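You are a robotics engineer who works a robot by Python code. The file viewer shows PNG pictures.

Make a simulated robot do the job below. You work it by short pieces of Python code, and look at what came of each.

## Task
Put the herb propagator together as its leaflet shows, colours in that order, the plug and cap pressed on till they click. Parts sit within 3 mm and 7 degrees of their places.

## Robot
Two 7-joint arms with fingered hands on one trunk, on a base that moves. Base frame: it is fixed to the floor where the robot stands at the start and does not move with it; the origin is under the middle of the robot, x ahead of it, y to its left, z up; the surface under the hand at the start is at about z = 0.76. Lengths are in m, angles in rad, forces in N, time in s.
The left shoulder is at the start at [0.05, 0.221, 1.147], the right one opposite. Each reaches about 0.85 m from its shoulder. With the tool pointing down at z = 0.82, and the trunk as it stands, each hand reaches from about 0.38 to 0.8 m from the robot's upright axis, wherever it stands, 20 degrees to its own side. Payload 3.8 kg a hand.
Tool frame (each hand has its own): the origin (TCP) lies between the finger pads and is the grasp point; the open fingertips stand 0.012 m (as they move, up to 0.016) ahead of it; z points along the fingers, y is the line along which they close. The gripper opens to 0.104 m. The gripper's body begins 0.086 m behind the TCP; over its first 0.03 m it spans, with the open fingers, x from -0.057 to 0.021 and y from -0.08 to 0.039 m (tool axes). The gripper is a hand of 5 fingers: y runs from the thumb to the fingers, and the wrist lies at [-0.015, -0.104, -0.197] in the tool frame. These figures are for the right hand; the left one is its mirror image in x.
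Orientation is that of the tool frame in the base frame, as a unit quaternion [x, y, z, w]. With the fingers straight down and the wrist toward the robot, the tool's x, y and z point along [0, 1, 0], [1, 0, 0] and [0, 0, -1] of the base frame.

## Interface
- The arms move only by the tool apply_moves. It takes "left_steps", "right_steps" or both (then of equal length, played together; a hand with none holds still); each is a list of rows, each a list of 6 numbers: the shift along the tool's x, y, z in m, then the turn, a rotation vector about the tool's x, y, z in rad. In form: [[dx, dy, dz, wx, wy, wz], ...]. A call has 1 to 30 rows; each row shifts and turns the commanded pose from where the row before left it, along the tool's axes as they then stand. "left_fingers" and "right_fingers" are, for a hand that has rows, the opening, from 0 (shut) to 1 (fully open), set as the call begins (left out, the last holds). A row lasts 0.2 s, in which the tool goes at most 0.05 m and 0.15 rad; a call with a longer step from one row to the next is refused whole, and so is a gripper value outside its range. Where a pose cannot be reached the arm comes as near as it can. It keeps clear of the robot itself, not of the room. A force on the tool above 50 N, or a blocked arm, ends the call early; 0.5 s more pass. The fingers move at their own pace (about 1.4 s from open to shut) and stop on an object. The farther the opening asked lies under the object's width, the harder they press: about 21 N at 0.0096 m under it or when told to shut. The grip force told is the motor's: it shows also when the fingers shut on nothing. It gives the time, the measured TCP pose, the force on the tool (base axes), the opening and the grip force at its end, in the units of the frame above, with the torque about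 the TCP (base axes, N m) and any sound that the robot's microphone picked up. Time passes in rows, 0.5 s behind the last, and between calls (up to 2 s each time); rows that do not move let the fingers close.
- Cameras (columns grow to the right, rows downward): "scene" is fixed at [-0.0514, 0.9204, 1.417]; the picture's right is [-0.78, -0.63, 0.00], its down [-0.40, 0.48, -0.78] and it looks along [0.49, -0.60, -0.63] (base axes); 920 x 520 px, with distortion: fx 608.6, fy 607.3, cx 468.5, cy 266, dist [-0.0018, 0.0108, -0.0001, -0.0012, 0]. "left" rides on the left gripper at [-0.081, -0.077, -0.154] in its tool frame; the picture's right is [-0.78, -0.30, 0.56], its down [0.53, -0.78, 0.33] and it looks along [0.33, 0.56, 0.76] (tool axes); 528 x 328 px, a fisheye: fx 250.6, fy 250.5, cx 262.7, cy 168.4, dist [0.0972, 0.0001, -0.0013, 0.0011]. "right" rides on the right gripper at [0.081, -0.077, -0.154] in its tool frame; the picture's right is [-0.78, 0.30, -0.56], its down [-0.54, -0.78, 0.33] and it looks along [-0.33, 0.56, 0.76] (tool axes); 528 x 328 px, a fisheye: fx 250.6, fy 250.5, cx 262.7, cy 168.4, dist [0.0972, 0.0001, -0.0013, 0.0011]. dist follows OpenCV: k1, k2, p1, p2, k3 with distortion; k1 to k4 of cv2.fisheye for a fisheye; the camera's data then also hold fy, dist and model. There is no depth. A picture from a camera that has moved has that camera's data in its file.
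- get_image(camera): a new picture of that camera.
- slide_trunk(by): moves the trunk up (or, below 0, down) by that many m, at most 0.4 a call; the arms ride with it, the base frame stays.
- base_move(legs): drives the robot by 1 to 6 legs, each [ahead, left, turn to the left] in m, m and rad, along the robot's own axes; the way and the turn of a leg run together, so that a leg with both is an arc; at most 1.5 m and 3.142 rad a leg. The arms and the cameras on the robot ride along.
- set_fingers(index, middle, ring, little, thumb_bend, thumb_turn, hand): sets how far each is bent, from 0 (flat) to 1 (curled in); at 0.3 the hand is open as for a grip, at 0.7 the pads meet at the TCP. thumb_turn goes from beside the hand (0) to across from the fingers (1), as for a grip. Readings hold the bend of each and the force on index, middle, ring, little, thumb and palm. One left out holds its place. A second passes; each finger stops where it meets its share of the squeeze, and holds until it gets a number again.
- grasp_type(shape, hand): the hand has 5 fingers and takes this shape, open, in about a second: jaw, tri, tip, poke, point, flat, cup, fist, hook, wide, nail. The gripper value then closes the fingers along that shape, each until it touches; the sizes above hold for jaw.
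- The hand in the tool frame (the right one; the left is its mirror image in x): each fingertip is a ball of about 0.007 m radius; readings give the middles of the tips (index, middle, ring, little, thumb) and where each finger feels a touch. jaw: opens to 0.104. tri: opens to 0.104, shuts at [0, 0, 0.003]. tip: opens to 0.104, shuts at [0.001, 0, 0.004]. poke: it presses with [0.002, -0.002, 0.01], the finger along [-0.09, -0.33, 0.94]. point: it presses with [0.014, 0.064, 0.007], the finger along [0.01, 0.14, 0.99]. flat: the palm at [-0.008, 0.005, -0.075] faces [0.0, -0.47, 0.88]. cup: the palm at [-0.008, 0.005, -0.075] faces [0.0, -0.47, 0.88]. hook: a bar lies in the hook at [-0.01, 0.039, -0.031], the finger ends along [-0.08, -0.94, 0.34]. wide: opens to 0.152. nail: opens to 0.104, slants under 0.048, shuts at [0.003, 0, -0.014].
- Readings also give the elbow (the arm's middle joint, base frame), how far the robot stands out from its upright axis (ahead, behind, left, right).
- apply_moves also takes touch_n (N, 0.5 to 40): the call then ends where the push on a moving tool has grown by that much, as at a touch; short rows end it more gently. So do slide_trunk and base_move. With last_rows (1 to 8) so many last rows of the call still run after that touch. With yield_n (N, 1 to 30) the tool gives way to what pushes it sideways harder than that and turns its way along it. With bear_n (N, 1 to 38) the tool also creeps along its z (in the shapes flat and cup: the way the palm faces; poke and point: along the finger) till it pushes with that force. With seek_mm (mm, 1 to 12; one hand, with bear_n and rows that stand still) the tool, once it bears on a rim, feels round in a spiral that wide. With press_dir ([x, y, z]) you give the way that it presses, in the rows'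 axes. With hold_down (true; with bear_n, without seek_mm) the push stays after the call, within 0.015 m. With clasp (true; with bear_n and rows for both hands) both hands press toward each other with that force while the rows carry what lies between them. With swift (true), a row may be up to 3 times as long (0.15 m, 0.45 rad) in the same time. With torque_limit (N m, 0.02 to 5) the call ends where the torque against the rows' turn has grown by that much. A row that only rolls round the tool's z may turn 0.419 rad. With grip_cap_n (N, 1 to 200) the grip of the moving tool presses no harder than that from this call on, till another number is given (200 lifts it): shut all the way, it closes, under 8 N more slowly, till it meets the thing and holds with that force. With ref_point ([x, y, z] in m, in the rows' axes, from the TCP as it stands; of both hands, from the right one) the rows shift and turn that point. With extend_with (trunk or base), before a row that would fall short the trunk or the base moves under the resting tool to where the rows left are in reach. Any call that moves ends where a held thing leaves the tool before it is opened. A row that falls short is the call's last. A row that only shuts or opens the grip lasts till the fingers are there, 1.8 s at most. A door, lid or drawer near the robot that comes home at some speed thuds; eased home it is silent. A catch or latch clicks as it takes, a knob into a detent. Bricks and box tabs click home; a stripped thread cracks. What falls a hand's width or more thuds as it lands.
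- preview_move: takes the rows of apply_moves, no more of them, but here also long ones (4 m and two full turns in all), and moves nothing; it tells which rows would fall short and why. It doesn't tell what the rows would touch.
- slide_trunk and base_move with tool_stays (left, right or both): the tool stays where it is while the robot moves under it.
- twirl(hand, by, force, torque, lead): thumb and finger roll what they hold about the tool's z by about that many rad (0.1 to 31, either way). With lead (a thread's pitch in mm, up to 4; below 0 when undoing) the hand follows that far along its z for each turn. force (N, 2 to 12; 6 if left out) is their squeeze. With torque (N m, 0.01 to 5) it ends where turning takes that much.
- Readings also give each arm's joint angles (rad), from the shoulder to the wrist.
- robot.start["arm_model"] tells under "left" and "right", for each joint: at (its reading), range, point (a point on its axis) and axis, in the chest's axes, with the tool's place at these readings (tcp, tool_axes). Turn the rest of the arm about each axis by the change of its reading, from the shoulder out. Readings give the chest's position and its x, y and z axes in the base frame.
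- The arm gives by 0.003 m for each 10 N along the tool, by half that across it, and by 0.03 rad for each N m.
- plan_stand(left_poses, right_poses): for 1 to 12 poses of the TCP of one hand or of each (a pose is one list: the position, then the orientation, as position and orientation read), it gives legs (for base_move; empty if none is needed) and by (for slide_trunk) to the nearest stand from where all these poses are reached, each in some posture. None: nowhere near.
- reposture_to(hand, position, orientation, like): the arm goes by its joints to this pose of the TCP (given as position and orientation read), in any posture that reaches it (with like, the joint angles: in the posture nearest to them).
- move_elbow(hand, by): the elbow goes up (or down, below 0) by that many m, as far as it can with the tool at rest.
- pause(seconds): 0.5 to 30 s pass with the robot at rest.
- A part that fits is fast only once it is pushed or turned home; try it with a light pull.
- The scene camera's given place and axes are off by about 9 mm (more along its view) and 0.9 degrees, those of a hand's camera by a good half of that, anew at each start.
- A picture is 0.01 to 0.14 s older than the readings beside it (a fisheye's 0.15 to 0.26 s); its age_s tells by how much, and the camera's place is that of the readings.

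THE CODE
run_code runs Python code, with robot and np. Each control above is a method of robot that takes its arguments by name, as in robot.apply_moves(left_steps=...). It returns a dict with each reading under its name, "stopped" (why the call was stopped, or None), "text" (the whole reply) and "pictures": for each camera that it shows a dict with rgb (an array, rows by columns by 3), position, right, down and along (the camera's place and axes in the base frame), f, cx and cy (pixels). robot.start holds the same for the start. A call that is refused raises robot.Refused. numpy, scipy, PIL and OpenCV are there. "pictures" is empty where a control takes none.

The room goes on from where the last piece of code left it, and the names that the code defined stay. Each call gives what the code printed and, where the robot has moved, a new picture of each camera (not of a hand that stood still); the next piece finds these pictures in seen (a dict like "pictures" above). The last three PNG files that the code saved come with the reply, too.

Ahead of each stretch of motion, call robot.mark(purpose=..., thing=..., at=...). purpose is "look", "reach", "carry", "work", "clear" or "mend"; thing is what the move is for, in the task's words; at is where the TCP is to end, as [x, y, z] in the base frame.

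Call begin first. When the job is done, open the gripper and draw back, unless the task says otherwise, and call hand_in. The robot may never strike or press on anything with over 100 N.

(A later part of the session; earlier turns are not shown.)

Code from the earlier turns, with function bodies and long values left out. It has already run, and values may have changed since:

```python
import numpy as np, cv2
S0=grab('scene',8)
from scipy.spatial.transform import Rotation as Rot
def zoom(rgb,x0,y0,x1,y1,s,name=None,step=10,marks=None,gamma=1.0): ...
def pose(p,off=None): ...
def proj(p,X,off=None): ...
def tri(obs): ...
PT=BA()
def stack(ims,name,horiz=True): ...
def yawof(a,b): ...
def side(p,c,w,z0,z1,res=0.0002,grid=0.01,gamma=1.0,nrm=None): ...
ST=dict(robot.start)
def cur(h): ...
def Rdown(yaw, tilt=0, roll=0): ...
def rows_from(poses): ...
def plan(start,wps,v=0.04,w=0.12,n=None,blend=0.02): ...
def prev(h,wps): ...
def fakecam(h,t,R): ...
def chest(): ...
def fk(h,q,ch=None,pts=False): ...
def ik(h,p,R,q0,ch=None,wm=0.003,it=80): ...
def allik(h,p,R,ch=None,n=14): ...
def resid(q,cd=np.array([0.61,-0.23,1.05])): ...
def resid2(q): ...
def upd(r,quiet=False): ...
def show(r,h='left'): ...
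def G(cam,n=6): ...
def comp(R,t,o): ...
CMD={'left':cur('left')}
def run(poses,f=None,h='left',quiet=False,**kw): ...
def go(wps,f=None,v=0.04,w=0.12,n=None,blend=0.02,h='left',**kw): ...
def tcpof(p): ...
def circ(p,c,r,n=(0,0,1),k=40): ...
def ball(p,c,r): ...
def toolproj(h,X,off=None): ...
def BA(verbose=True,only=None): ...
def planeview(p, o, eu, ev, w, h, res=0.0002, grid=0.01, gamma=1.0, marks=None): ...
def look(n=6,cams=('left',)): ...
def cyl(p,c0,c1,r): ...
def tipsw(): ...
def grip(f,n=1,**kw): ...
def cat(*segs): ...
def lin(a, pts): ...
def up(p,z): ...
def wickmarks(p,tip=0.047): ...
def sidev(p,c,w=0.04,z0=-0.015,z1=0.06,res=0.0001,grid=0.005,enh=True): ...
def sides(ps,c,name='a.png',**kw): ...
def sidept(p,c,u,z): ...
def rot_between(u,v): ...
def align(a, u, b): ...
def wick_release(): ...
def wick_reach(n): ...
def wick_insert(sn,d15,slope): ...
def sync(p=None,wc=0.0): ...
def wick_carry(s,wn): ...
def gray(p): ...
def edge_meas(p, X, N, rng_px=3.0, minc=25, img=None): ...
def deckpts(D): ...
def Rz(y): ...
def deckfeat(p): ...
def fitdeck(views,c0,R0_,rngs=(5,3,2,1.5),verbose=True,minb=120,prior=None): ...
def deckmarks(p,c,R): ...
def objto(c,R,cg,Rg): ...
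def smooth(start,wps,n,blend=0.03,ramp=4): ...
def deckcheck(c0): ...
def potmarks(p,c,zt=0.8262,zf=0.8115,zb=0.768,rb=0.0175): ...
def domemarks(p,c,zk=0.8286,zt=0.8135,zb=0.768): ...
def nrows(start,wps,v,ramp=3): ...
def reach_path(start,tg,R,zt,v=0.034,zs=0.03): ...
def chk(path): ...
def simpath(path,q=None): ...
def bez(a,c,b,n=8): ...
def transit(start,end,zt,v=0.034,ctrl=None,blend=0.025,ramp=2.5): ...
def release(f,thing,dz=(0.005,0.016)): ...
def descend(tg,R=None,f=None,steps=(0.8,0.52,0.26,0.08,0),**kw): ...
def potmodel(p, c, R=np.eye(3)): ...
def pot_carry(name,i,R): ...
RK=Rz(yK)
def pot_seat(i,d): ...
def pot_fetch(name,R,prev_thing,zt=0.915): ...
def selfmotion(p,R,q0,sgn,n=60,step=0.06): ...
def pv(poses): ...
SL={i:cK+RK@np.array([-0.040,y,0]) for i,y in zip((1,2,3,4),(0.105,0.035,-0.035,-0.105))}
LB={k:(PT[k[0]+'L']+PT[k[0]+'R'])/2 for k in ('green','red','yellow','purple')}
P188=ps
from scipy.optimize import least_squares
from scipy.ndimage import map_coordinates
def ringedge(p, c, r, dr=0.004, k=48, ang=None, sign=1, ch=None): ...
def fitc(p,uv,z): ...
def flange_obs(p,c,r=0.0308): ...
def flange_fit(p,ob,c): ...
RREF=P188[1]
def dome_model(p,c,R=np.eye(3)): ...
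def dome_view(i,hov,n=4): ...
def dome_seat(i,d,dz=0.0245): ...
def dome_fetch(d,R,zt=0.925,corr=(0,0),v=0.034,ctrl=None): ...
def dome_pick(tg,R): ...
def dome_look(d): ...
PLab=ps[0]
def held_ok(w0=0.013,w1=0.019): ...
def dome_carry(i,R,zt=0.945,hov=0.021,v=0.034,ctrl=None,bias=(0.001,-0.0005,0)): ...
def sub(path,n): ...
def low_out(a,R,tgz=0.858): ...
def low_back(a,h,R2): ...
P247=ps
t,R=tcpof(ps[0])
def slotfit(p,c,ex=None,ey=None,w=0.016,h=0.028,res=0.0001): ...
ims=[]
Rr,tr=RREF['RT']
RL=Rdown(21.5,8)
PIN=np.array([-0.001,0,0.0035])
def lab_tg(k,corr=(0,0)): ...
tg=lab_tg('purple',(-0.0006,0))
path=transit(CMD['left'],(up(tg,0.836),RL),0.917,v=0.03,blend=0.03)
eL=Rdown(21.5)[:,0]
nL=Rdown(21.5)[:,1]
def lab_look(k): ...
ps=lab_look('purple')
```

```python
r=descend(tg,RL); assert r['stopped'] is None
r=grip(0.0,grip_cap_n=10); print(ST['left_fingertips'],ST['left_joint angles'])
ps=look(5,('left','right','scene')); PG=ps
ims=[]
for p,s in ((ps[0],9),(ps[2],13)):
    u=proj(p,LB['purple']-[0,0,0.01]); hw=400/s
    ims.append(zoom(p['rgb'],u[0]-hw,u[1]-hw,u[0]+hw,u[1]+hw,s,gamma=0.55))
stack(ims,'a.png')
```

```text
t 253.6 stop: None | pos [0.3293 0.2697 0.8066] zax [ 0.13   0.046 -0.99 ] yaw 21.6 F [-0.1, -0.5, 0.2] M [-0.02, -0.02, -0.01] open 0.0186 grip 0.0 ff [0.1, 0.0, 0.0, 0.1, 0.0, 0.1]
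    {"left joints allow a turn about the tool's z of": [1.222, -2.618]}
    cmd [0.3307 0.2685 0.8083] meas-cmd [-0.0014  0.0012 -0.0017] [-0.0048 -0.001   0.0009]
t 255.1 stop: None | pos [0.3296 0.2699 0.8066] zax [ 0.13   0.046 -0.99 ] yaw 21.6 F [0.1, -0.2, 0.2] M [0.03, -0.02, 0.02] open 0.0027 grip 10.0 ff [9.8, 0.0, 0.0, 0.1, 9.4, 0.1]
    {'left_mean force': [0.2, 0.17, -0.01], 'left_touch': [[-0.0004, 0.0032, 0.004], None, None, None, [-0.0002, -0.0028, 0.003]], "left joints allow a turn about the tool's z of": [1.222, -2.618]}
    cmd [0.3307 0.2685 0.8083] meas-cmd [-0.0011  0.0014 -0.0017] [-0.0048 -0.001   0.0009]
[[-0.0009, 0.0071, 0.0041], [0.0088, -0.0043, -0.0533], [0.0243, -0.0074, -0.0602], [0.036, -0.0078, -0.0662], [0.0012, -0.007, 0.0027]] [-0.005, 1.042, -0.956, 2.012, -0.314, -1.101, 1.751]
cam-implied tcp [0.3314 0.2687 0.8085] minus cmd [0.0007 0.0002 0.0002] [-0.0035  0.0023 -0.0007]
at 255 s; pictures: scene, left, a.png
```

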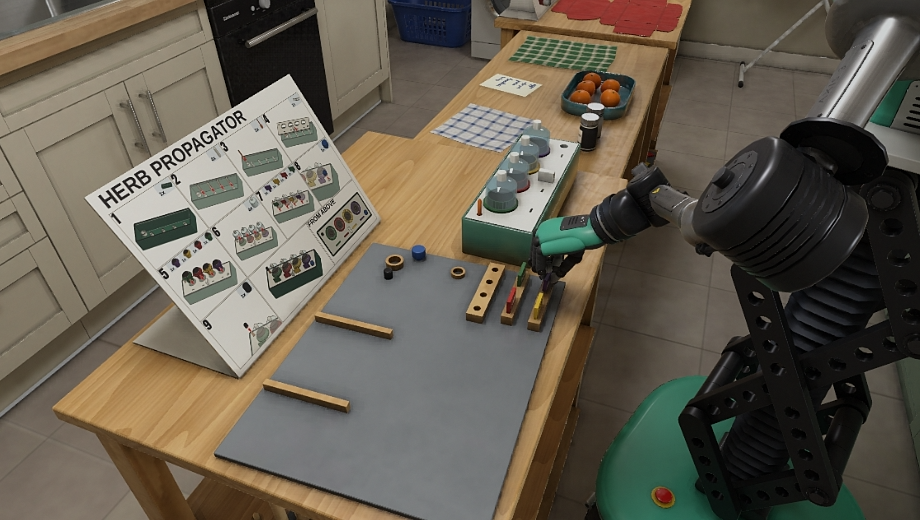

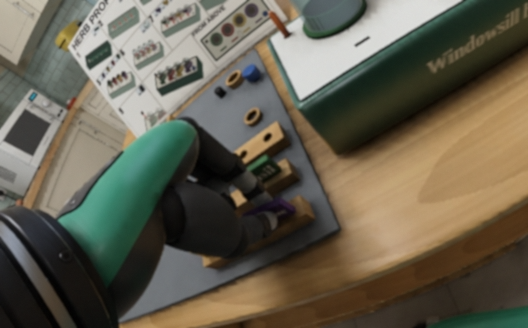

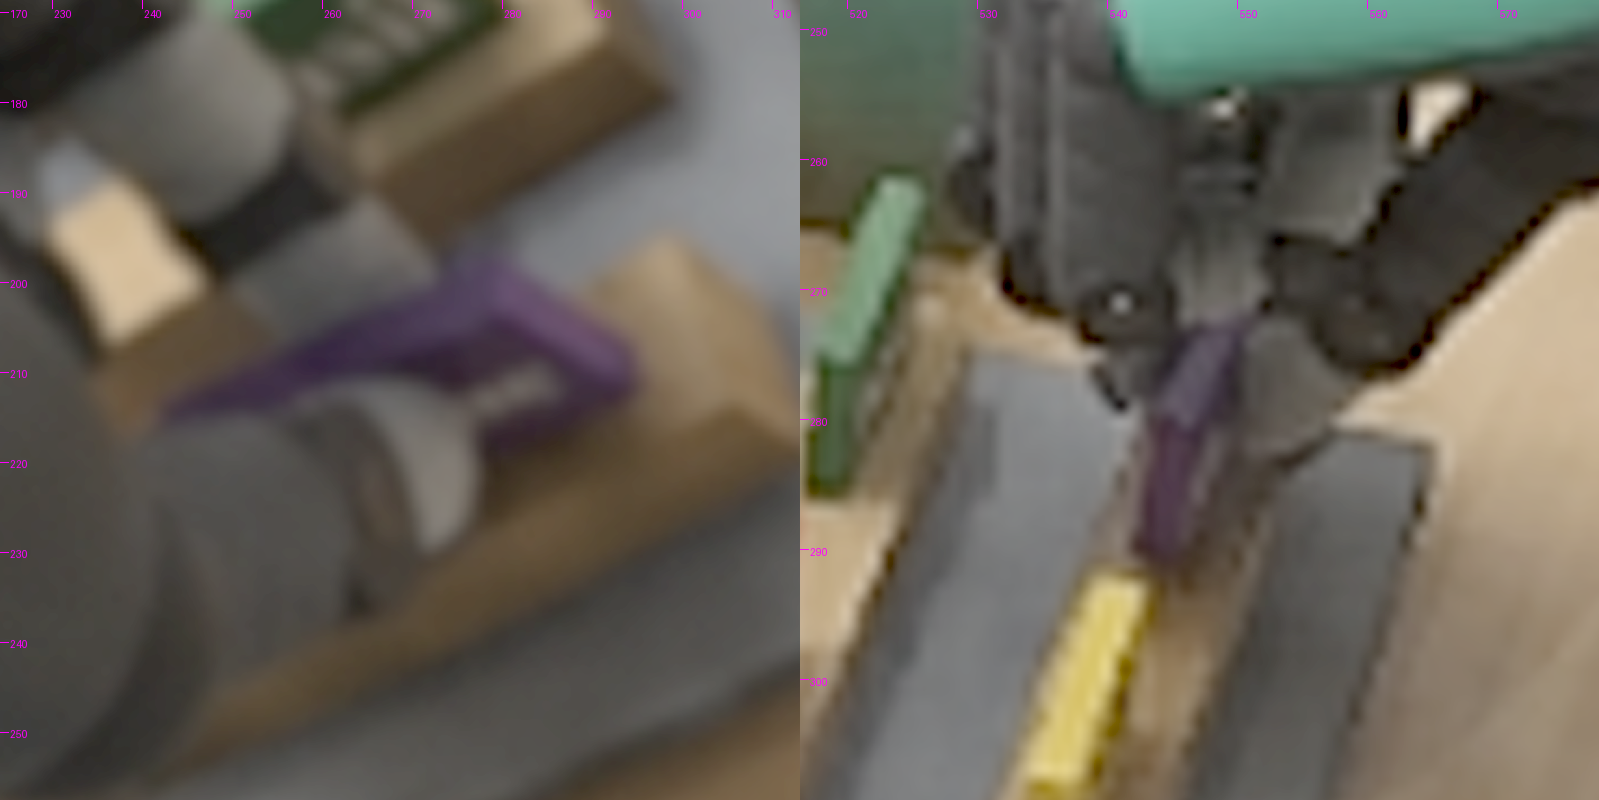

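```python
RS=Rdown(18.05,8)
def lab_carry(k,i,hov,bias=(0,0,0),RS=RS):
    sync(wc=0.6); p0,R0_=CMD['left']
    tc=np.array([x for x in ST['left_touch'] if x is not None]).mean(0); tc[0]=-0.0005
    h=up(SL[i],hov)-(RS@tc)*[1,1,0]+bias
    p1=p0+[0,0,0.02]
    tr_=transit((p1,R0_),(h,RS),0.907,v=0.03,ramp=2.5,blend=0.02)
    wps=[(up(p0,0.907),R0_),(up(h,0.907),RS),(h,RS)]
    path=smooth(CMD['left'],wps,min(30,nrows(CMD['left'],wps,0.03,4)),0.02,ramp=4); assert chk(path)
    robot.mark(purpose='carry',thing=k+' label',at=up(h,0.858).tolist())
    run(path); print(ST['left_fingertips'],ST['left_joint angles'])
    return lab_view(i)
def lab_view(i,n=6,dz=0.015):
    ps=look(n,('left','right','scene')); ims=[]
    for p in ps:
        u=proj(p,SL[i]+[0,0,dz]); s={'left':8,'right':10,'scene':13}[p['cam']]; hw=290/s
        ims.append(zoom(p['rgb'],u[0]-hw,u[1]-hw*1.2,u[0]+hw,u[1]+hw*1.2,s,gamma=0.6,step=5))
    stack(ims,'b.png'); sides(ps,SL[i],'a.png',w=0.056,z0=-0.02,z1=0.06,res=0.0001)
    return ps
ps=lab_carry('purple',4,0.880)
```

```text
20 rows, max 0.029 every row is in reach
t 259.5 stop: None | pos [ 0.4992 -0.0312  0.8815] zax [ 0.134  0.038 -0.99 ] yaw 18.0 F [-0.2, 0.1, 0.2] M [-0.02, -0.01, -0.02] open 0.0021 grip 10.1 ff [9.8, 0.0, 0.0, 0.0, 9.6, 0.1]
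    {'left_touch': [[-0.0008, 0.0035, 0.0045], None, None, None, [-0.0006, -0.0026, 0.0029]], "left joints allow a turn about the tool's z of": [2.618, -0.698]}
    cmd [ 0.4998 -0.0302  0.88  ] meas-cmd [-0.0006 -0.001   0.0015] [-0.0047 -0.0016 -0.0007]
[[-0.0009, 0.0071, 0.0041], [0.0091, -0.0017, -0.0577], [0.0244, -0.0061, -0.0645], [0.0375, -0.0067, -0.0704], [-0.0001, -0.0082, 0.0037]] [0.581, 0.065, -1.087, 1.349, -0.243, -1.407, 1.391]
cam-implied tcp [ 0.4992 -0.0318  0.881 ] minus cmd [-0.0006 -0.0016  0.001 ] [-0.0014 -0.0044  0.0023]
at 260 s; pictures: scene, left, b.png, a.png
```

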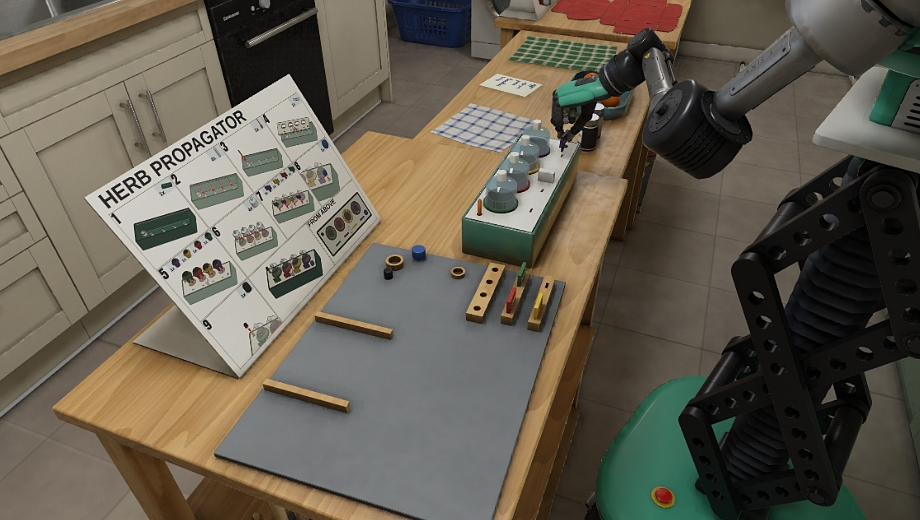

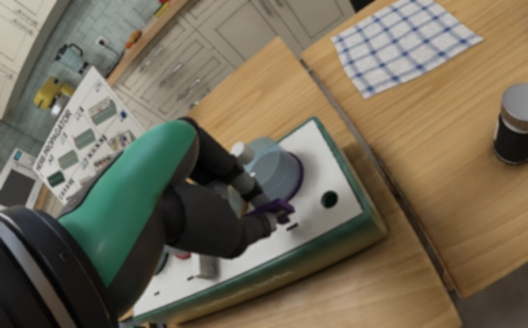

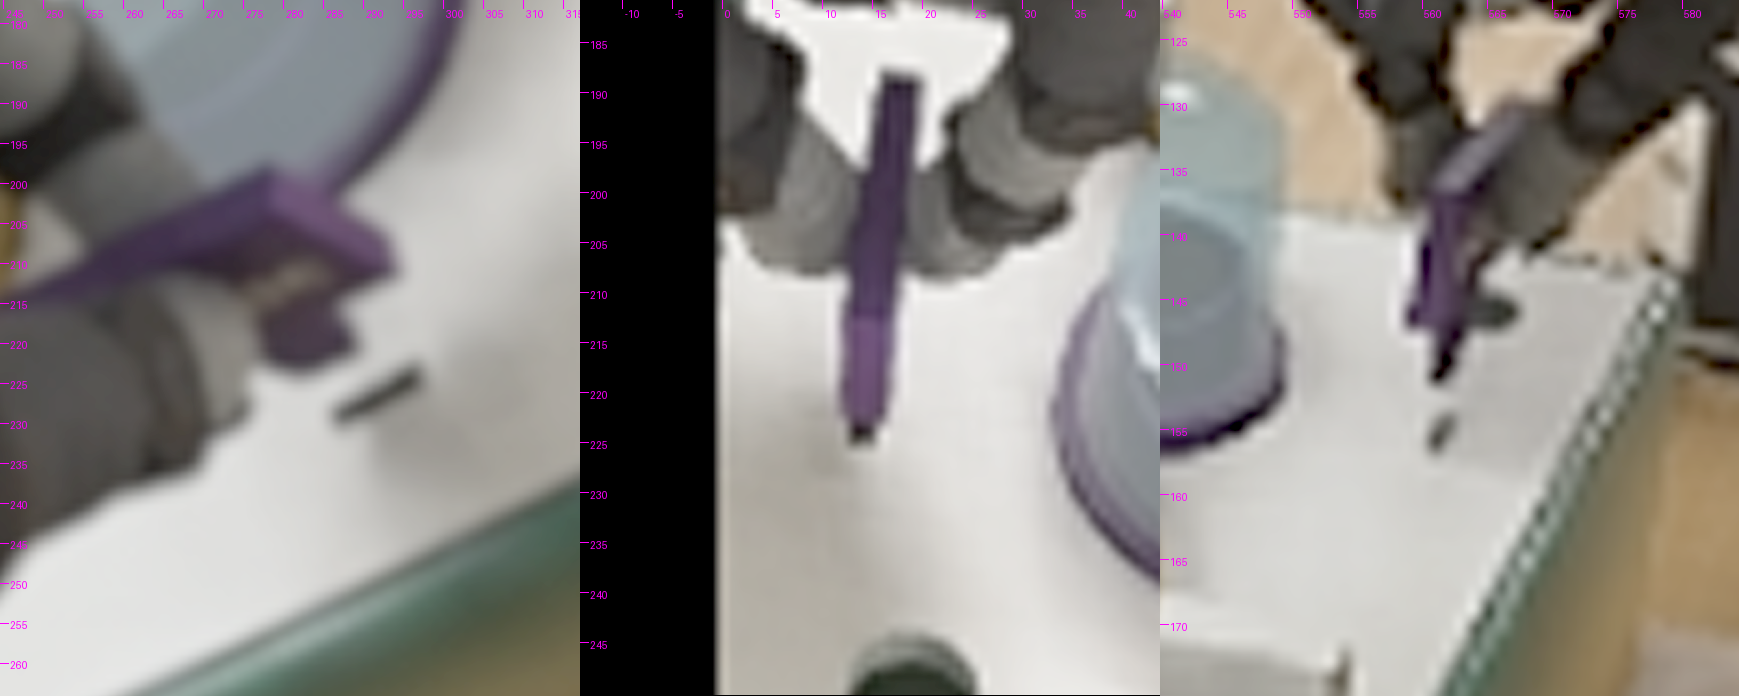

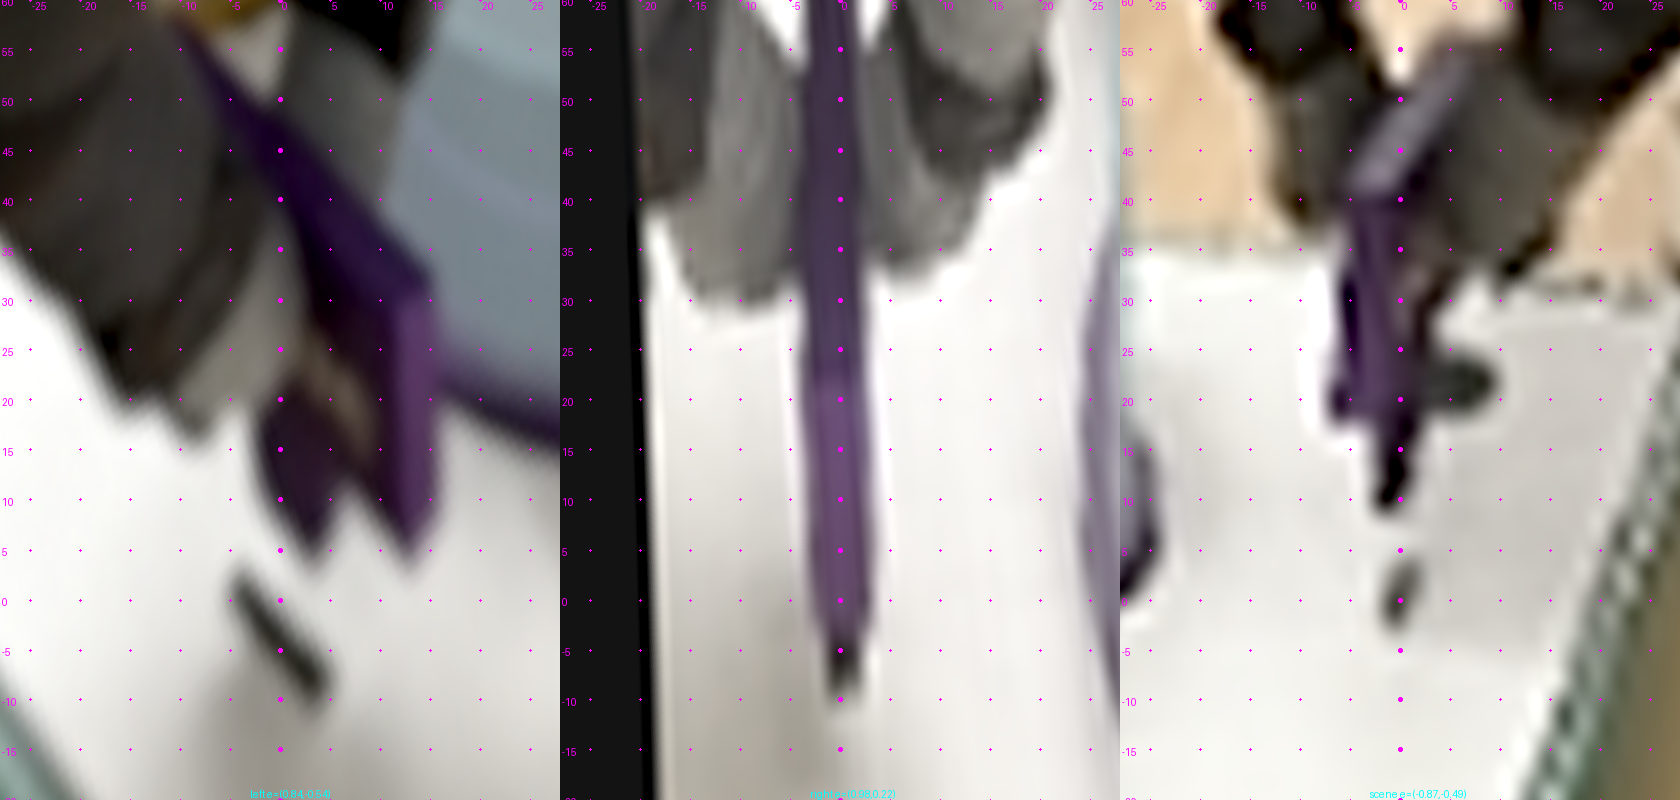

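```python
LD=dict(W=0.0355,H=0.0235,T=0.006,w=0.010,t=0.0026,L=0.012)
def boxedges(c,R,hx,hy,z0,z1):
    P=np.array([[sx*hx,sy*hy,z] for z in (z0,z1) for sx,sy in ((-1,-1),(1,-1),(1,1),(-1,1))])
    E=[(0,1),(1,2),(2,3),(3,0),(4,5),(5,6),(6,7),(7,4),(0,4),(1,5),(2,6),(3,7)]
    return [np.linspace(c+R@P[a],c+R@P[b],4) for a,b in E]
def labmodel(p,c,R,D=LD):
    # c = middle of the plate's lower edge
    return [proj(p,e) for e in boxedges(c,R,D['T']/2,D['W']/2,0,D['H'])+boxedges(c,R,D['t']/2,D['w']/2,-D['L'],0)]
def slotmodel(p,c,w=0.0032,l=0.0115):
    return [proj(p,np.array([c+RK@[sx*w/2,sy*l/2,0] for sx,sy in ((-1,-1),(1,-1),(1,1),(-1,1),(-1,-1))]))]
def shifted(p,d):
    q=dict(p); R,t=pose(p); q['RT']=(R,t+d); return q
def labshow(ps,i,c,R,D=LD,name='b.png',marks=True):
    ims=[]
    for p in ps:
        u=proj(p,(SL[i]+c)/2+[0,0,0.006]); s={'left':10,'right':13,'scene':17}[p['cam']]; hw=290/s
        ims.append(zoom(p['rgb'],u[0]-hw,u[1]-hw*1.1,u[0]+hw,u[1]+hw*1.1,s,gamma=0.6,step=5,marks=labmodel(p,c,R,D)+slotmodel(p,SL[i]) if marks else None))
    return stack(ims,name)
for p in ps:
    for i in (1,2,3,4):
        f=slotfit(p,SL[i],w=0.011,h=0.02)
        if f is not None: print(p['cam'],i,f.round(2))
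t,R=tcpof(ps[0])
c=up(t+R@PIN,t[2]-0.0085+0.0103-0.0235); print(c-SL[4])
stack([labshow(ps,4,c,RK),labshow(ps,4,c,RK,marks=False)],'b.png',False)
```

```text
left 1 [-2.75 -4.21  3.48 10.56 -1.53  0.48]
left 2 [-2.67 -3.34  3.28 10.58 -2.42  0.38]
left 3 [ 1.79 -2.01  6.68 17.45 -1.49  0.42]
left 4 [ -1.24  -1.45   7.54  14.1  -38.4    0.19]
right 1 [ 2.94  8.76  2.38  5.85 78.11  0.73]
right 2 [-0.85 -7.56  4.6  10.68 80.97  0.88]
right 3 [ -1.91   3.33   6.95  13.62 -11.73   0.08]
right 4 [-0.    2.23  5.68 14.41 -3.54  0.06]
scene 1 [ 0.   -0.21  2.98 11.31 -0.03  0.06]
scene 2 [ 0.1   0.27  2.9   9.61 -3.35 -0.01]
scene 3 [-3.05  6.17  2.23  8.98 -0.58  0.26]
scene 4 [ 0.1  -1.38  3.07 11.52  3.15  0.19]
[-0.0007 -0.0021  0.023 ]
at 260 s; pictures: b.png
```

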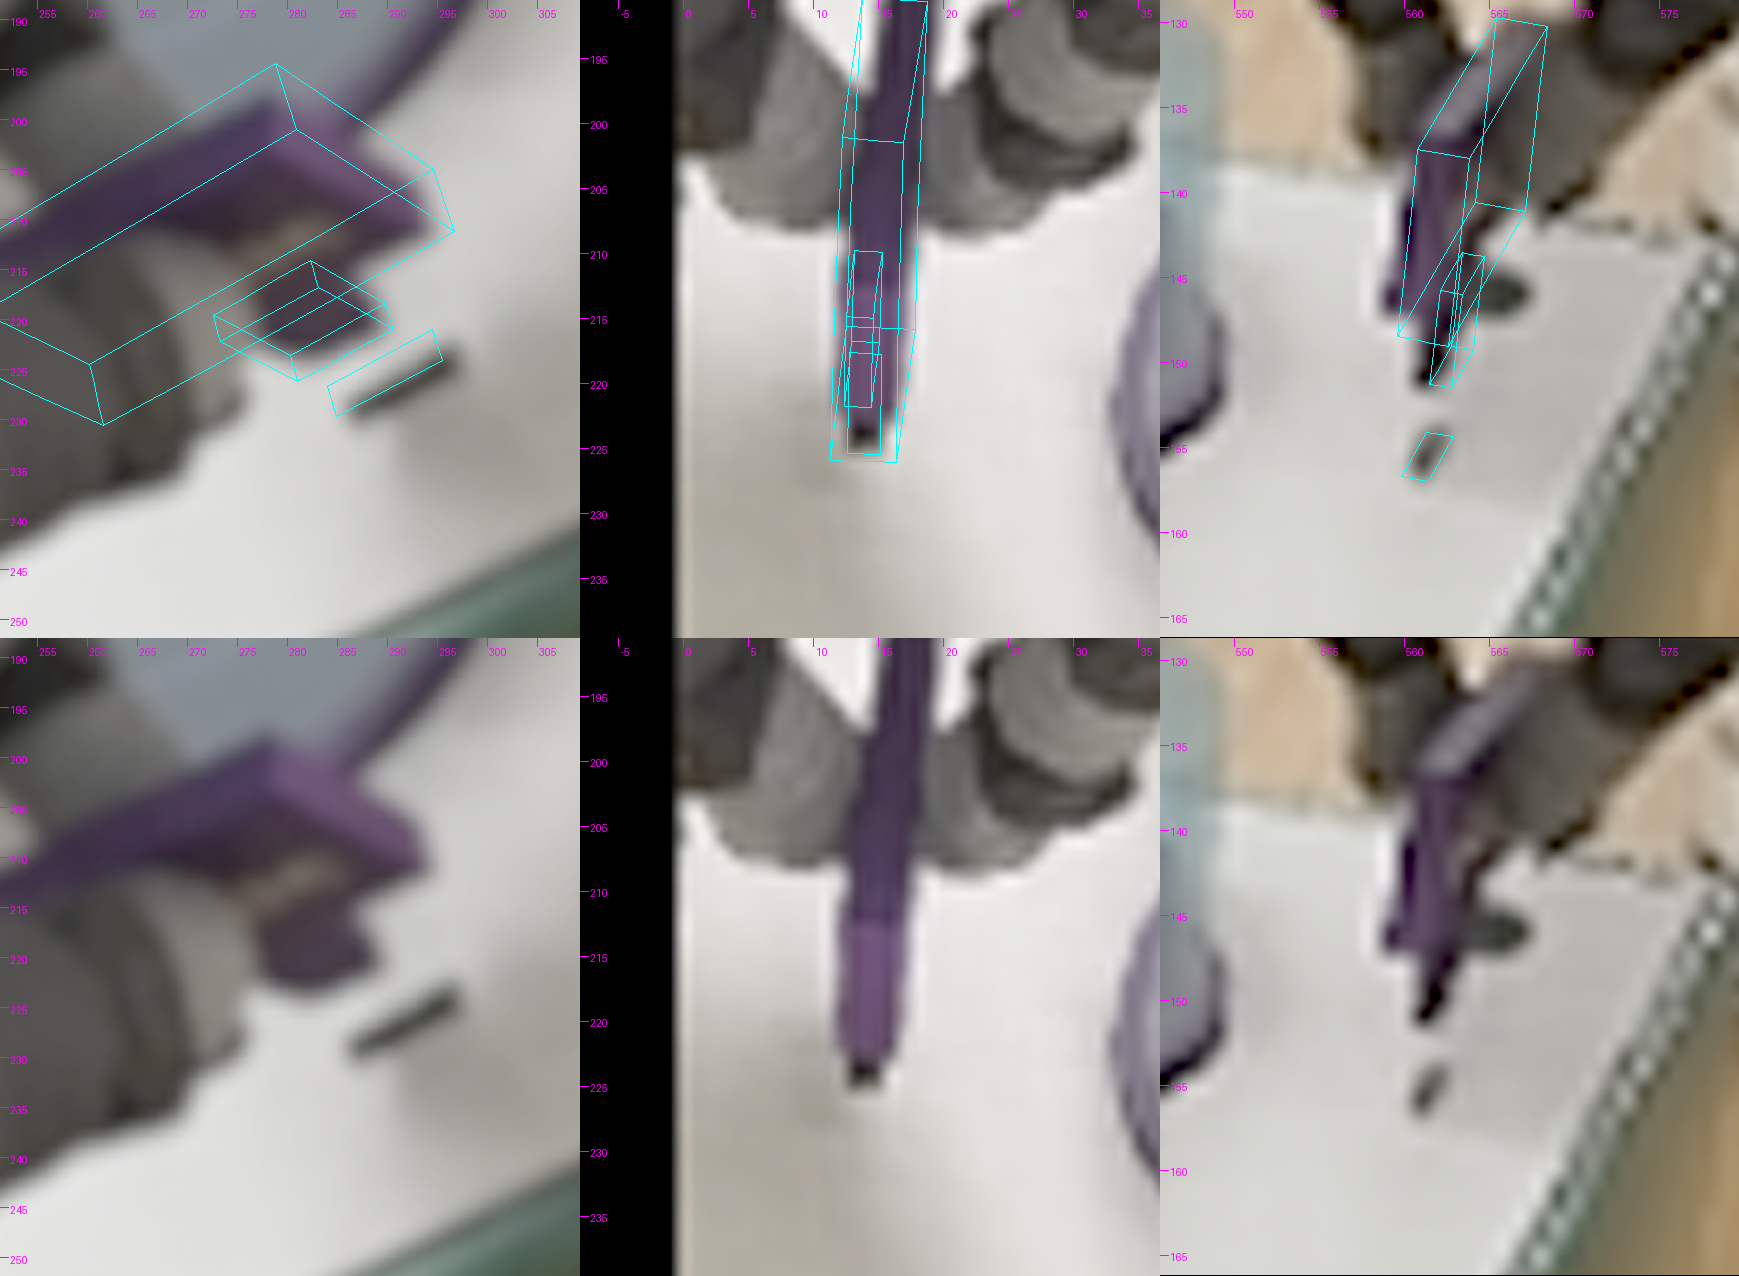

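```python
r=robot.pause(seconds=0.5); upd(r)
ps=look(8,('left','right','scene')); PA=ps
def hue_ok(col,k):
    r,g,b=col[...,0],col[...,1],col[...,2]; s=r+g+b+30
    if k=='purple': return ((r+b)/2-g)/s>0.045
    if k=='yellow': return (((r+g)/2-b)/s>0.13)&((r-g)/s<0.09)
    if k=='red': return (r-(g+b)/2)/s>0.16
    if k=='green': return (g-(r+b)/2)/s>0.035
def samp(im,uv): return np.stack([map_coordinates(im[...,j],[uv[...,1],uv[...,0]],order=1,mode='nearest') for j in range(3)],-1)
def boxes(D): return [(np.array([-D['T']/2,-D['W']/2,0]),np.array([D['T']/2,D['W']/2,D['H']])),(np.array([-D['t']/2,-D['w']/2,-D['L']]),np.array([D['t']/2,D['w']/2,0]))]
def rayhit(o,x,lo,hi):
    d=x-o; t0=(lo-o)/d; t1=(hi-o)/d; return np.minimum(t0,t1).max()<np.maximum(t0,t1).min()
def sil_obs(p,c,R,D,k):
    im=p['rgb'].astype(float); o=R.T@(pose(p)[1]-c); out=[]; B=boxes(D); dd={'left':3.2,'right':2.2,'scene':1.8}[p['cam']]
    H,W=im.shape[:2]
    for bi,(lo,hi) in enumerate(B):
        for ax in range(3):
            a1,a2=[a for a in range(3) if a!=ax]
            for s1 in (0,1):
                for s2 in (0,1):
                    f1=(o[a1]>hi[a1]) if s1 else (o[a1]<lo[a1]); f2=(o[a2]>hi[a2]) if s2 else (o[a2]<lo[a2])
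                    if f1==f2: continue
                    Ln=hi[ax]-lo[ax]; n=max(1,int(Ln/0.0015))
                    for tt in (np.arange(n)+0.5)/n:
                        if n>3 and (tt*Ln<0.0012 or (1-tt)*Ln<0.0012): continue
                        fr=np.zeros(3); fr[ax]=tt; fr[a1]=s1; fr[a2]=s2
                        x=lo+fr*(hi-lo); l2,h2=B[1-bi]
                        if rayhit(o,x,l2-0.0012,h2+0.0012): continue
                        e=np.zeros(3); e[ax]=1e-3
                        u=proj(p,c+R@x); tg_=proj(p,c+R@(x+e))-u; nn=np.array([tg_[1],-tg_[0]])/np.linalg.norm(tg_)
                        if nn@(u-proj(p,c+R@((lo+hi)/2)))<0: nn=-nn
                        if not(3<u[0]<W-3 and 3<u[1]<H-3): continue
                        ss=np.linspace(-dd,dd,25); col=samp(im,u+ss[:,None]*nn)
                        ok=hue_ok(col[:10],k)
                        if not ok.any() or hue_ok(col[-1],k): continue
                        co=col[-2:].mean(0); dist=np.linalg.norm(col-co,axis=1); j0=np.argmax(dist[:12]*np.r_[ok,ok[-1],ok[-1]]); ci=col[j0]
                        con=np.linalg.norm(ci-co)
                        if con<28: continue
                        al=(col-co)@(ci-co)/con**2; js=[j for j in range(j0,24) if al[j]>=0.5>al[j+1]]
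                        if not js: continue
                        j=js[0]; sx=ss[j]+(al[j]-0.5)/(al[j]-al[j+1])*(ss[1]-ss[0])
                        out.append((bi,fr,u+sx*nn,nn,min(1,con/100)))
    return out
def fitlabel(ps,c,R,k,D=LD,free=(),it=4,verbose=True):
    D=dict(D); wv={'left':1.0,'right':1.0,'scene':1.0}
    for _ in range(it):
        O=[sil_obs(p,c,R,D,k) for p in ps]
        def f(x):
            D2=dict(D)
            for j,n in enumerate(free): D2[n]=D[n]+x[6+j]*1e-3
            B=boxes(D2); R2=R@Rot.from_rotvec(x[3:6]*0.05).as_matrix(); c2=c+x[:3]*1e-3; res=[]
            for p,ob in zip(ps,O):
                if not ob: continue
                X=np.array([B[b][0]+fr*(B[b][1]-B[b][0]) for b,fr,_,_,_ in ob]); u=proj(p,c2+X@R2.T)
                res.append(((u-np.array([o[2] for o in ob]))*np.array([o[3] for o in ob])).sum(1)*np.array([o[4] for o in ob]))
            return np.r_[np.concatenate(res),0.05*x]
        s=least_squares(f,np.zeros(6+len(free)),loss='soft_l1',f_scale=0.25); x=s.x
        c=c+x[:3]*1e-3; R=R@Rot.from_rotvec(x[3:6]*0.05).as_matrix()
        for j,n in enumerate(free): D[n]+=x[6+j]*1e-3
    if verbose: print('n',[len(o) for o in O],'rms %.2f'%np.std(s.fun),{n:round(D[n]*1e3,1) for n in free})
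    return c,R,D,O
for p in ps:
    for i in (1,2,3,4):
        f=slotfit(p,SL[i],w=0.010,h=0.02)
        if f is not None and f[2]<4: print(p['cam'],i,f.round(2))
Rl=RK@Rot.from_euler('z',-6,degrees=True).as_matrix()
c,Rl,D2,O=fitlabel(ps,SL[4]+[-0.0005,-0.001,0.0235],Rl,'purple',free=('W','H','T','w','t','L'),it=6)
print(RK.T@(c-SL[4])*1e3,np.degrees(Rot.from_matrix(RK.T@Rl).as_rotvec()))
def labshow(ps,i,c,R,D=LD,name='b.png',marks=True,O=None):
    ims=[]
    for j,p in enumerate(ps):
        u=proj(p,(SL[i]+c)/2+[0,0,0.008]); s={'left':10,'right':13,'scene':17}[p['cam']]; hw=290/s
        m=labmodel(p,c,R,D)+slotmodel(p,SL[i]) if marks else ([o[2] for o in O[j]] if O else None)
        ims.append(zoom(p['rgb'],u[0]-hw,u[1]-hw*1.1,u[0]+hw,u[1]+hw*1.1,s,gamma=0.6,step=5,marks=m))
    return stack(ims,name)
stack([labshow(ps,4,c,Rl,D2),labshow(ps,4,c,Rl,marks=False,O=O)],'b.png',False)
```

```text
t 260.0 stop: None | pos [ 0.4991 -0.0311  0.8815] zax [ 0.132  0.04  -0.99 ] yaw 18.0 F [-1.0, -0.3, 0.5] M [0.01, 0.0, -0.02] open 0.0021 grip 9.5 ff [9.7, 0.0, 0.0, 0.0, 9.7, 0.1]
    {'left_mean force': [0.21, -0.16, -0.22], 'left_touch': [[-0.0007, 0.0028, 0.0044], None, None, None, [-0.0004, -0.0026, 0.0023]]}
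cam-implied tcp [ 0.499  -0.0315  0.881 ] minus cmd [-0.0008 -0.0014  0.001 ] [-0.0019 -0.0042  0.0023]
left 1 [-1.22  0.53  3.39 10.46 -0.85  0.45]
left 2 [-1.29 -0.36  3.21 11.12 -4.55  0.38]
scene 1 [ 0.   -0.21  2.98 11.31 -0.06  0.06]
scene 2 [ 0.1   0.25  2.93  9.69 -3.3  -0.01]
scene 3 [-2.97  6.09  1.74  9.05 -1.66  0.27]
scene 4 [ 0.1  -1.37  3.06 11.5   3.13  0.19]
n [42, 61, 24] rms 0.24 {'W': np.float64(36.3), 'H': np.float64(22.8), 'T': np.float64(5.1), 'w': np.float64(10.1), 't': np.float64(2.6), 'L': np.float64(15.3)}
[-0.1658  0.134  24.1635] [ 0.2375 -3.6926 -4.2821]
at 260 s; pictures: scene, b.png
```

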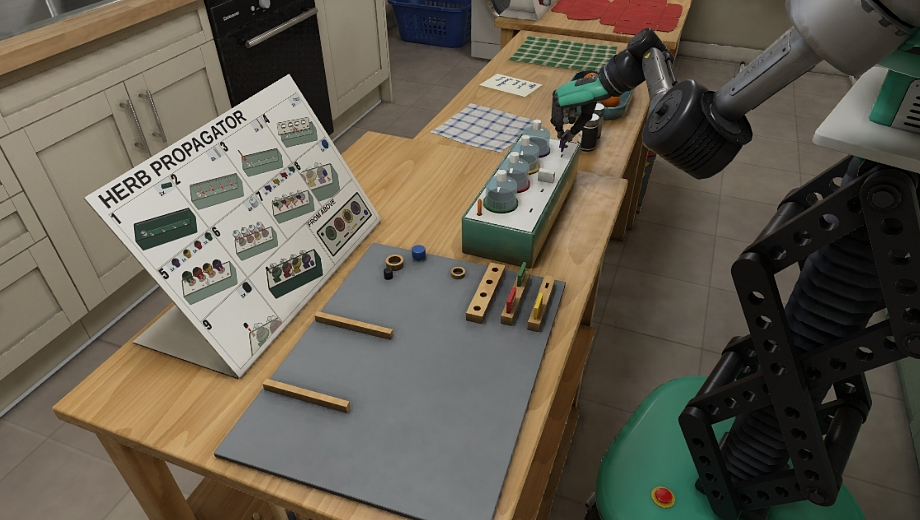

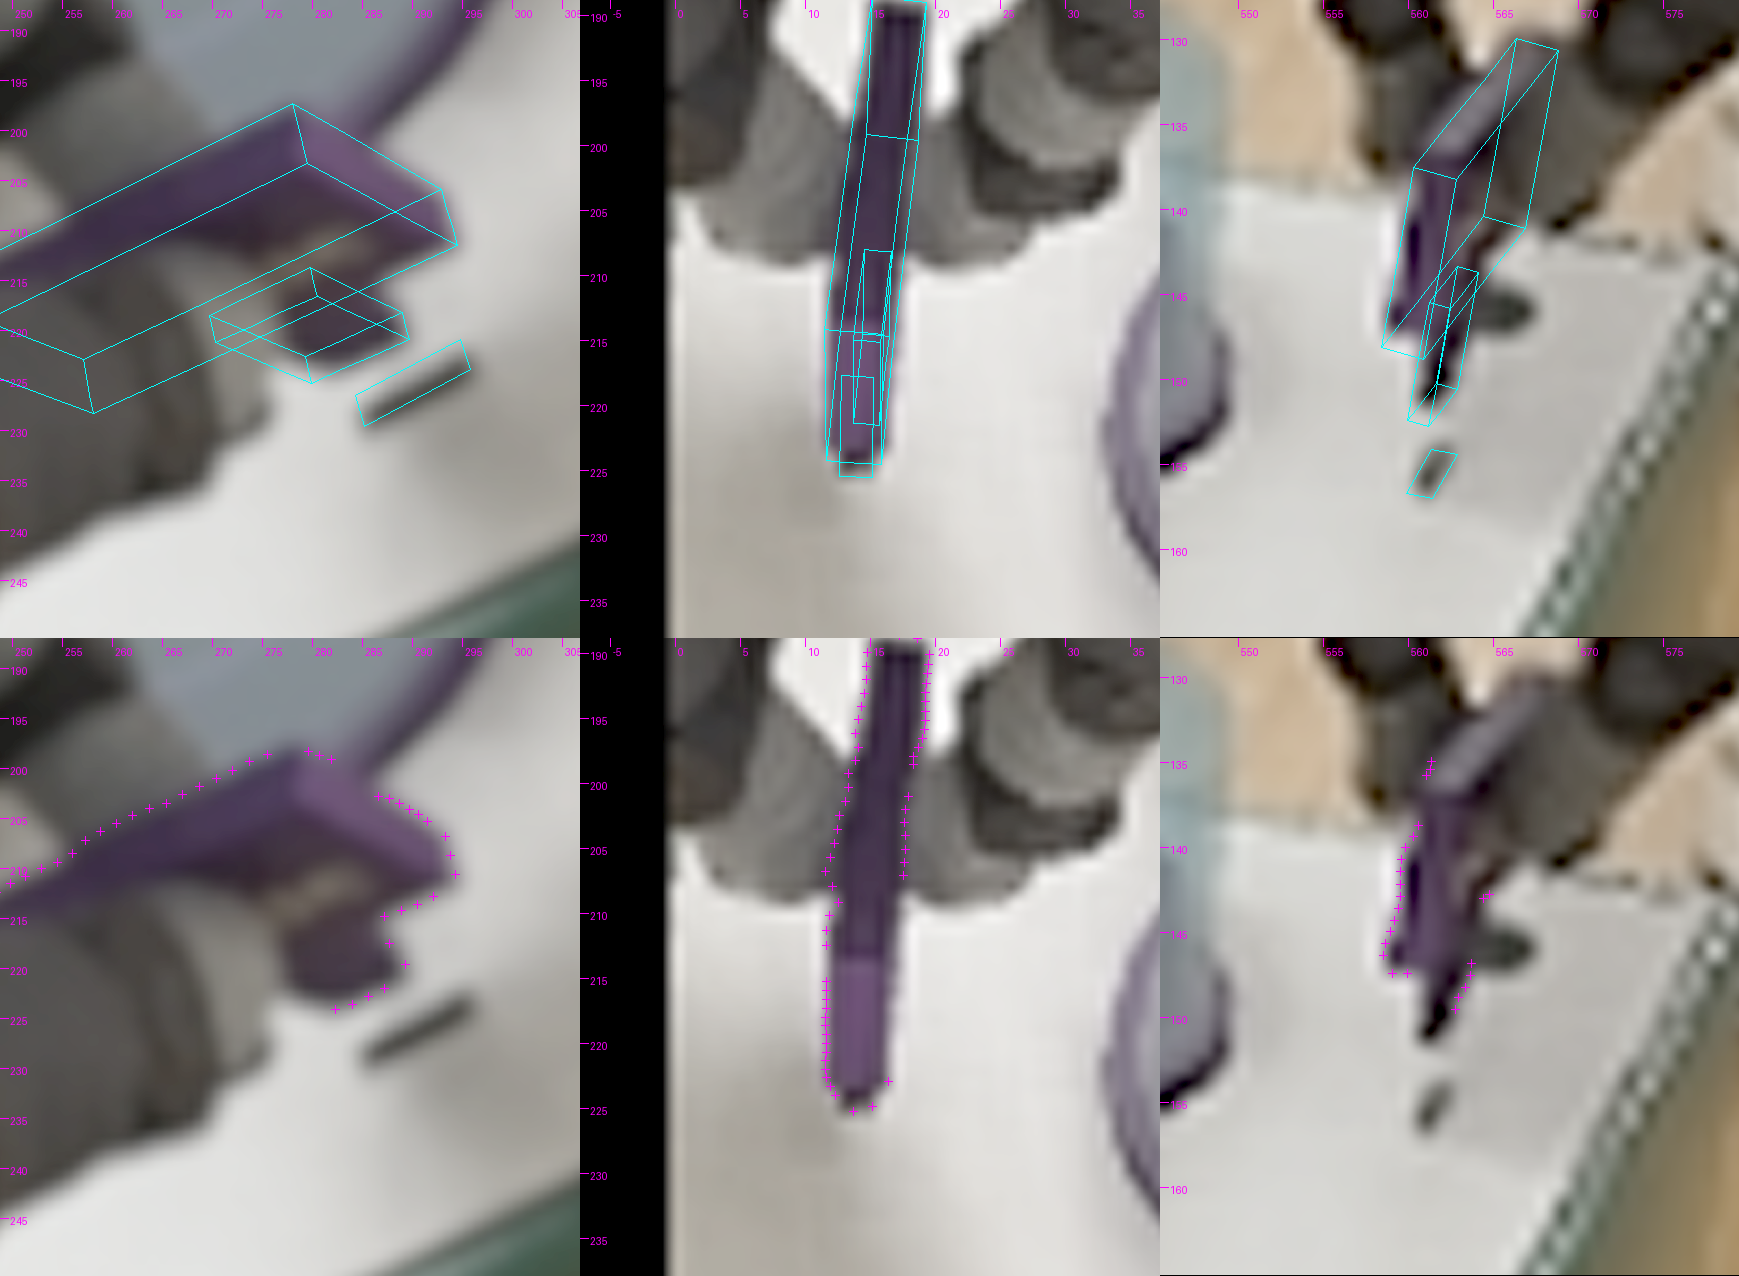

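```python
def slotcen(p,c,rad=2.6):
    # intensity-weighted centre of the dark slot, in a thin band round its model
    out=c.copy()
    for _ in range(4):
        U,V=np.meshgrid(np.arange(-0.0036,0.00361,0.0001),np.arange(-0.0088,0.00881,0.0001))
        X=out+U[...,None]*RK[:,0]+V[...,None]*RK[:,1]; uv=proj(p,X.reshape(-1,3))
        v=map_coordinates(p['rgb'].astype(float).mean(2),[uv[:,1],uv[:,0]],order=3).reshape(U.shape)
        bg=np.percentile(v,80); d=np.clip(bg-v-0.35*(bg-v.min()),0,None)
        out=out+RK[:,0]*(d*U).sum()/d.sum()+RK[:,1]*(d*V).sum()/d.sum()
    return out
def tie(p,c,obs):
    # shift the camera across its line of sight so that the point seen at obs falls on c
    R,t=pose(p); n=(c-t)/np.linalg.norm(c-t); d=c-obs; d=d-n*(d@n); return shifted(p,d)
for j in (0,2):
    o=slotcen(PA[j],SL[4]); print(PA[j]['cam'],RK.T@(o-SL[4])*1e3)
qs=[tie(PA[0],SL[4],slotcen(PA[0],SL[4])),PA[1],tie(PA[2],SL[4],slotcen(PA[2],SL[4]))]
D0=dict(W=0.036,H=0.023,T=0.0055,w=0.008,t=0.0022,L=0.0145)
c,Rl,D2,O=fitlabel(qs,c,Rl,'purple',D=D0,free=('W','H','T','w','t','L'),it=6)
print(RK.T@(c-SL[4])*1e3,np.degrees(Rot.from_matrix(RK.T@Rl).as_rotvec()),'tip',RK.T@(c-Rl[:,2]*D2['L']-SL[4])*1e3)
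stack([labshow(qs,4,c,Rl,D2),labshow(qs,4,c,Rl,marks=False,O=O)],'b.png',False)
ims=[planeview(qs[0],c-Rl[:,0]*0.001,-Rl[:,1],-Rl[:,2],0.05,0.06,res=0.0001,grid=0.005,gamma=0.5),planeview(qs[1],c+Rl[:,2]*D2['H'],Rl[:,0],-Rl[:,1],0.03,0.06,res=0.0001,grid=0.005,gamma=0.6),planeview(qs[2],c+Rl[:,1]*0.018,-Rl[:,0],-Rl[:,2],0.04,0.06,res=0.0001,grid=0.005,gamma=0.6)]
stack(ims,'a.png')
```

```text
left [-1.539  -0.9059  0.    ]
scene [ 0.1627 -1.1096  0.    ]
n [45, 61, 23] rms 0.25 {'W': np.float64(35.0), 'H': np.float64(23.0), 'T': np.float64(5.1), 'w': np.float64(8.3), 't': np.float64(2.5), 'L': np.float64(14.8)}
[-0.2177 -0.7885 26.2315] [-0.829  -3.6597 -4.4232] tip [ 0.7198 -1.0393 11.4309]
at 260 s; pictures: b.png, a.png
```

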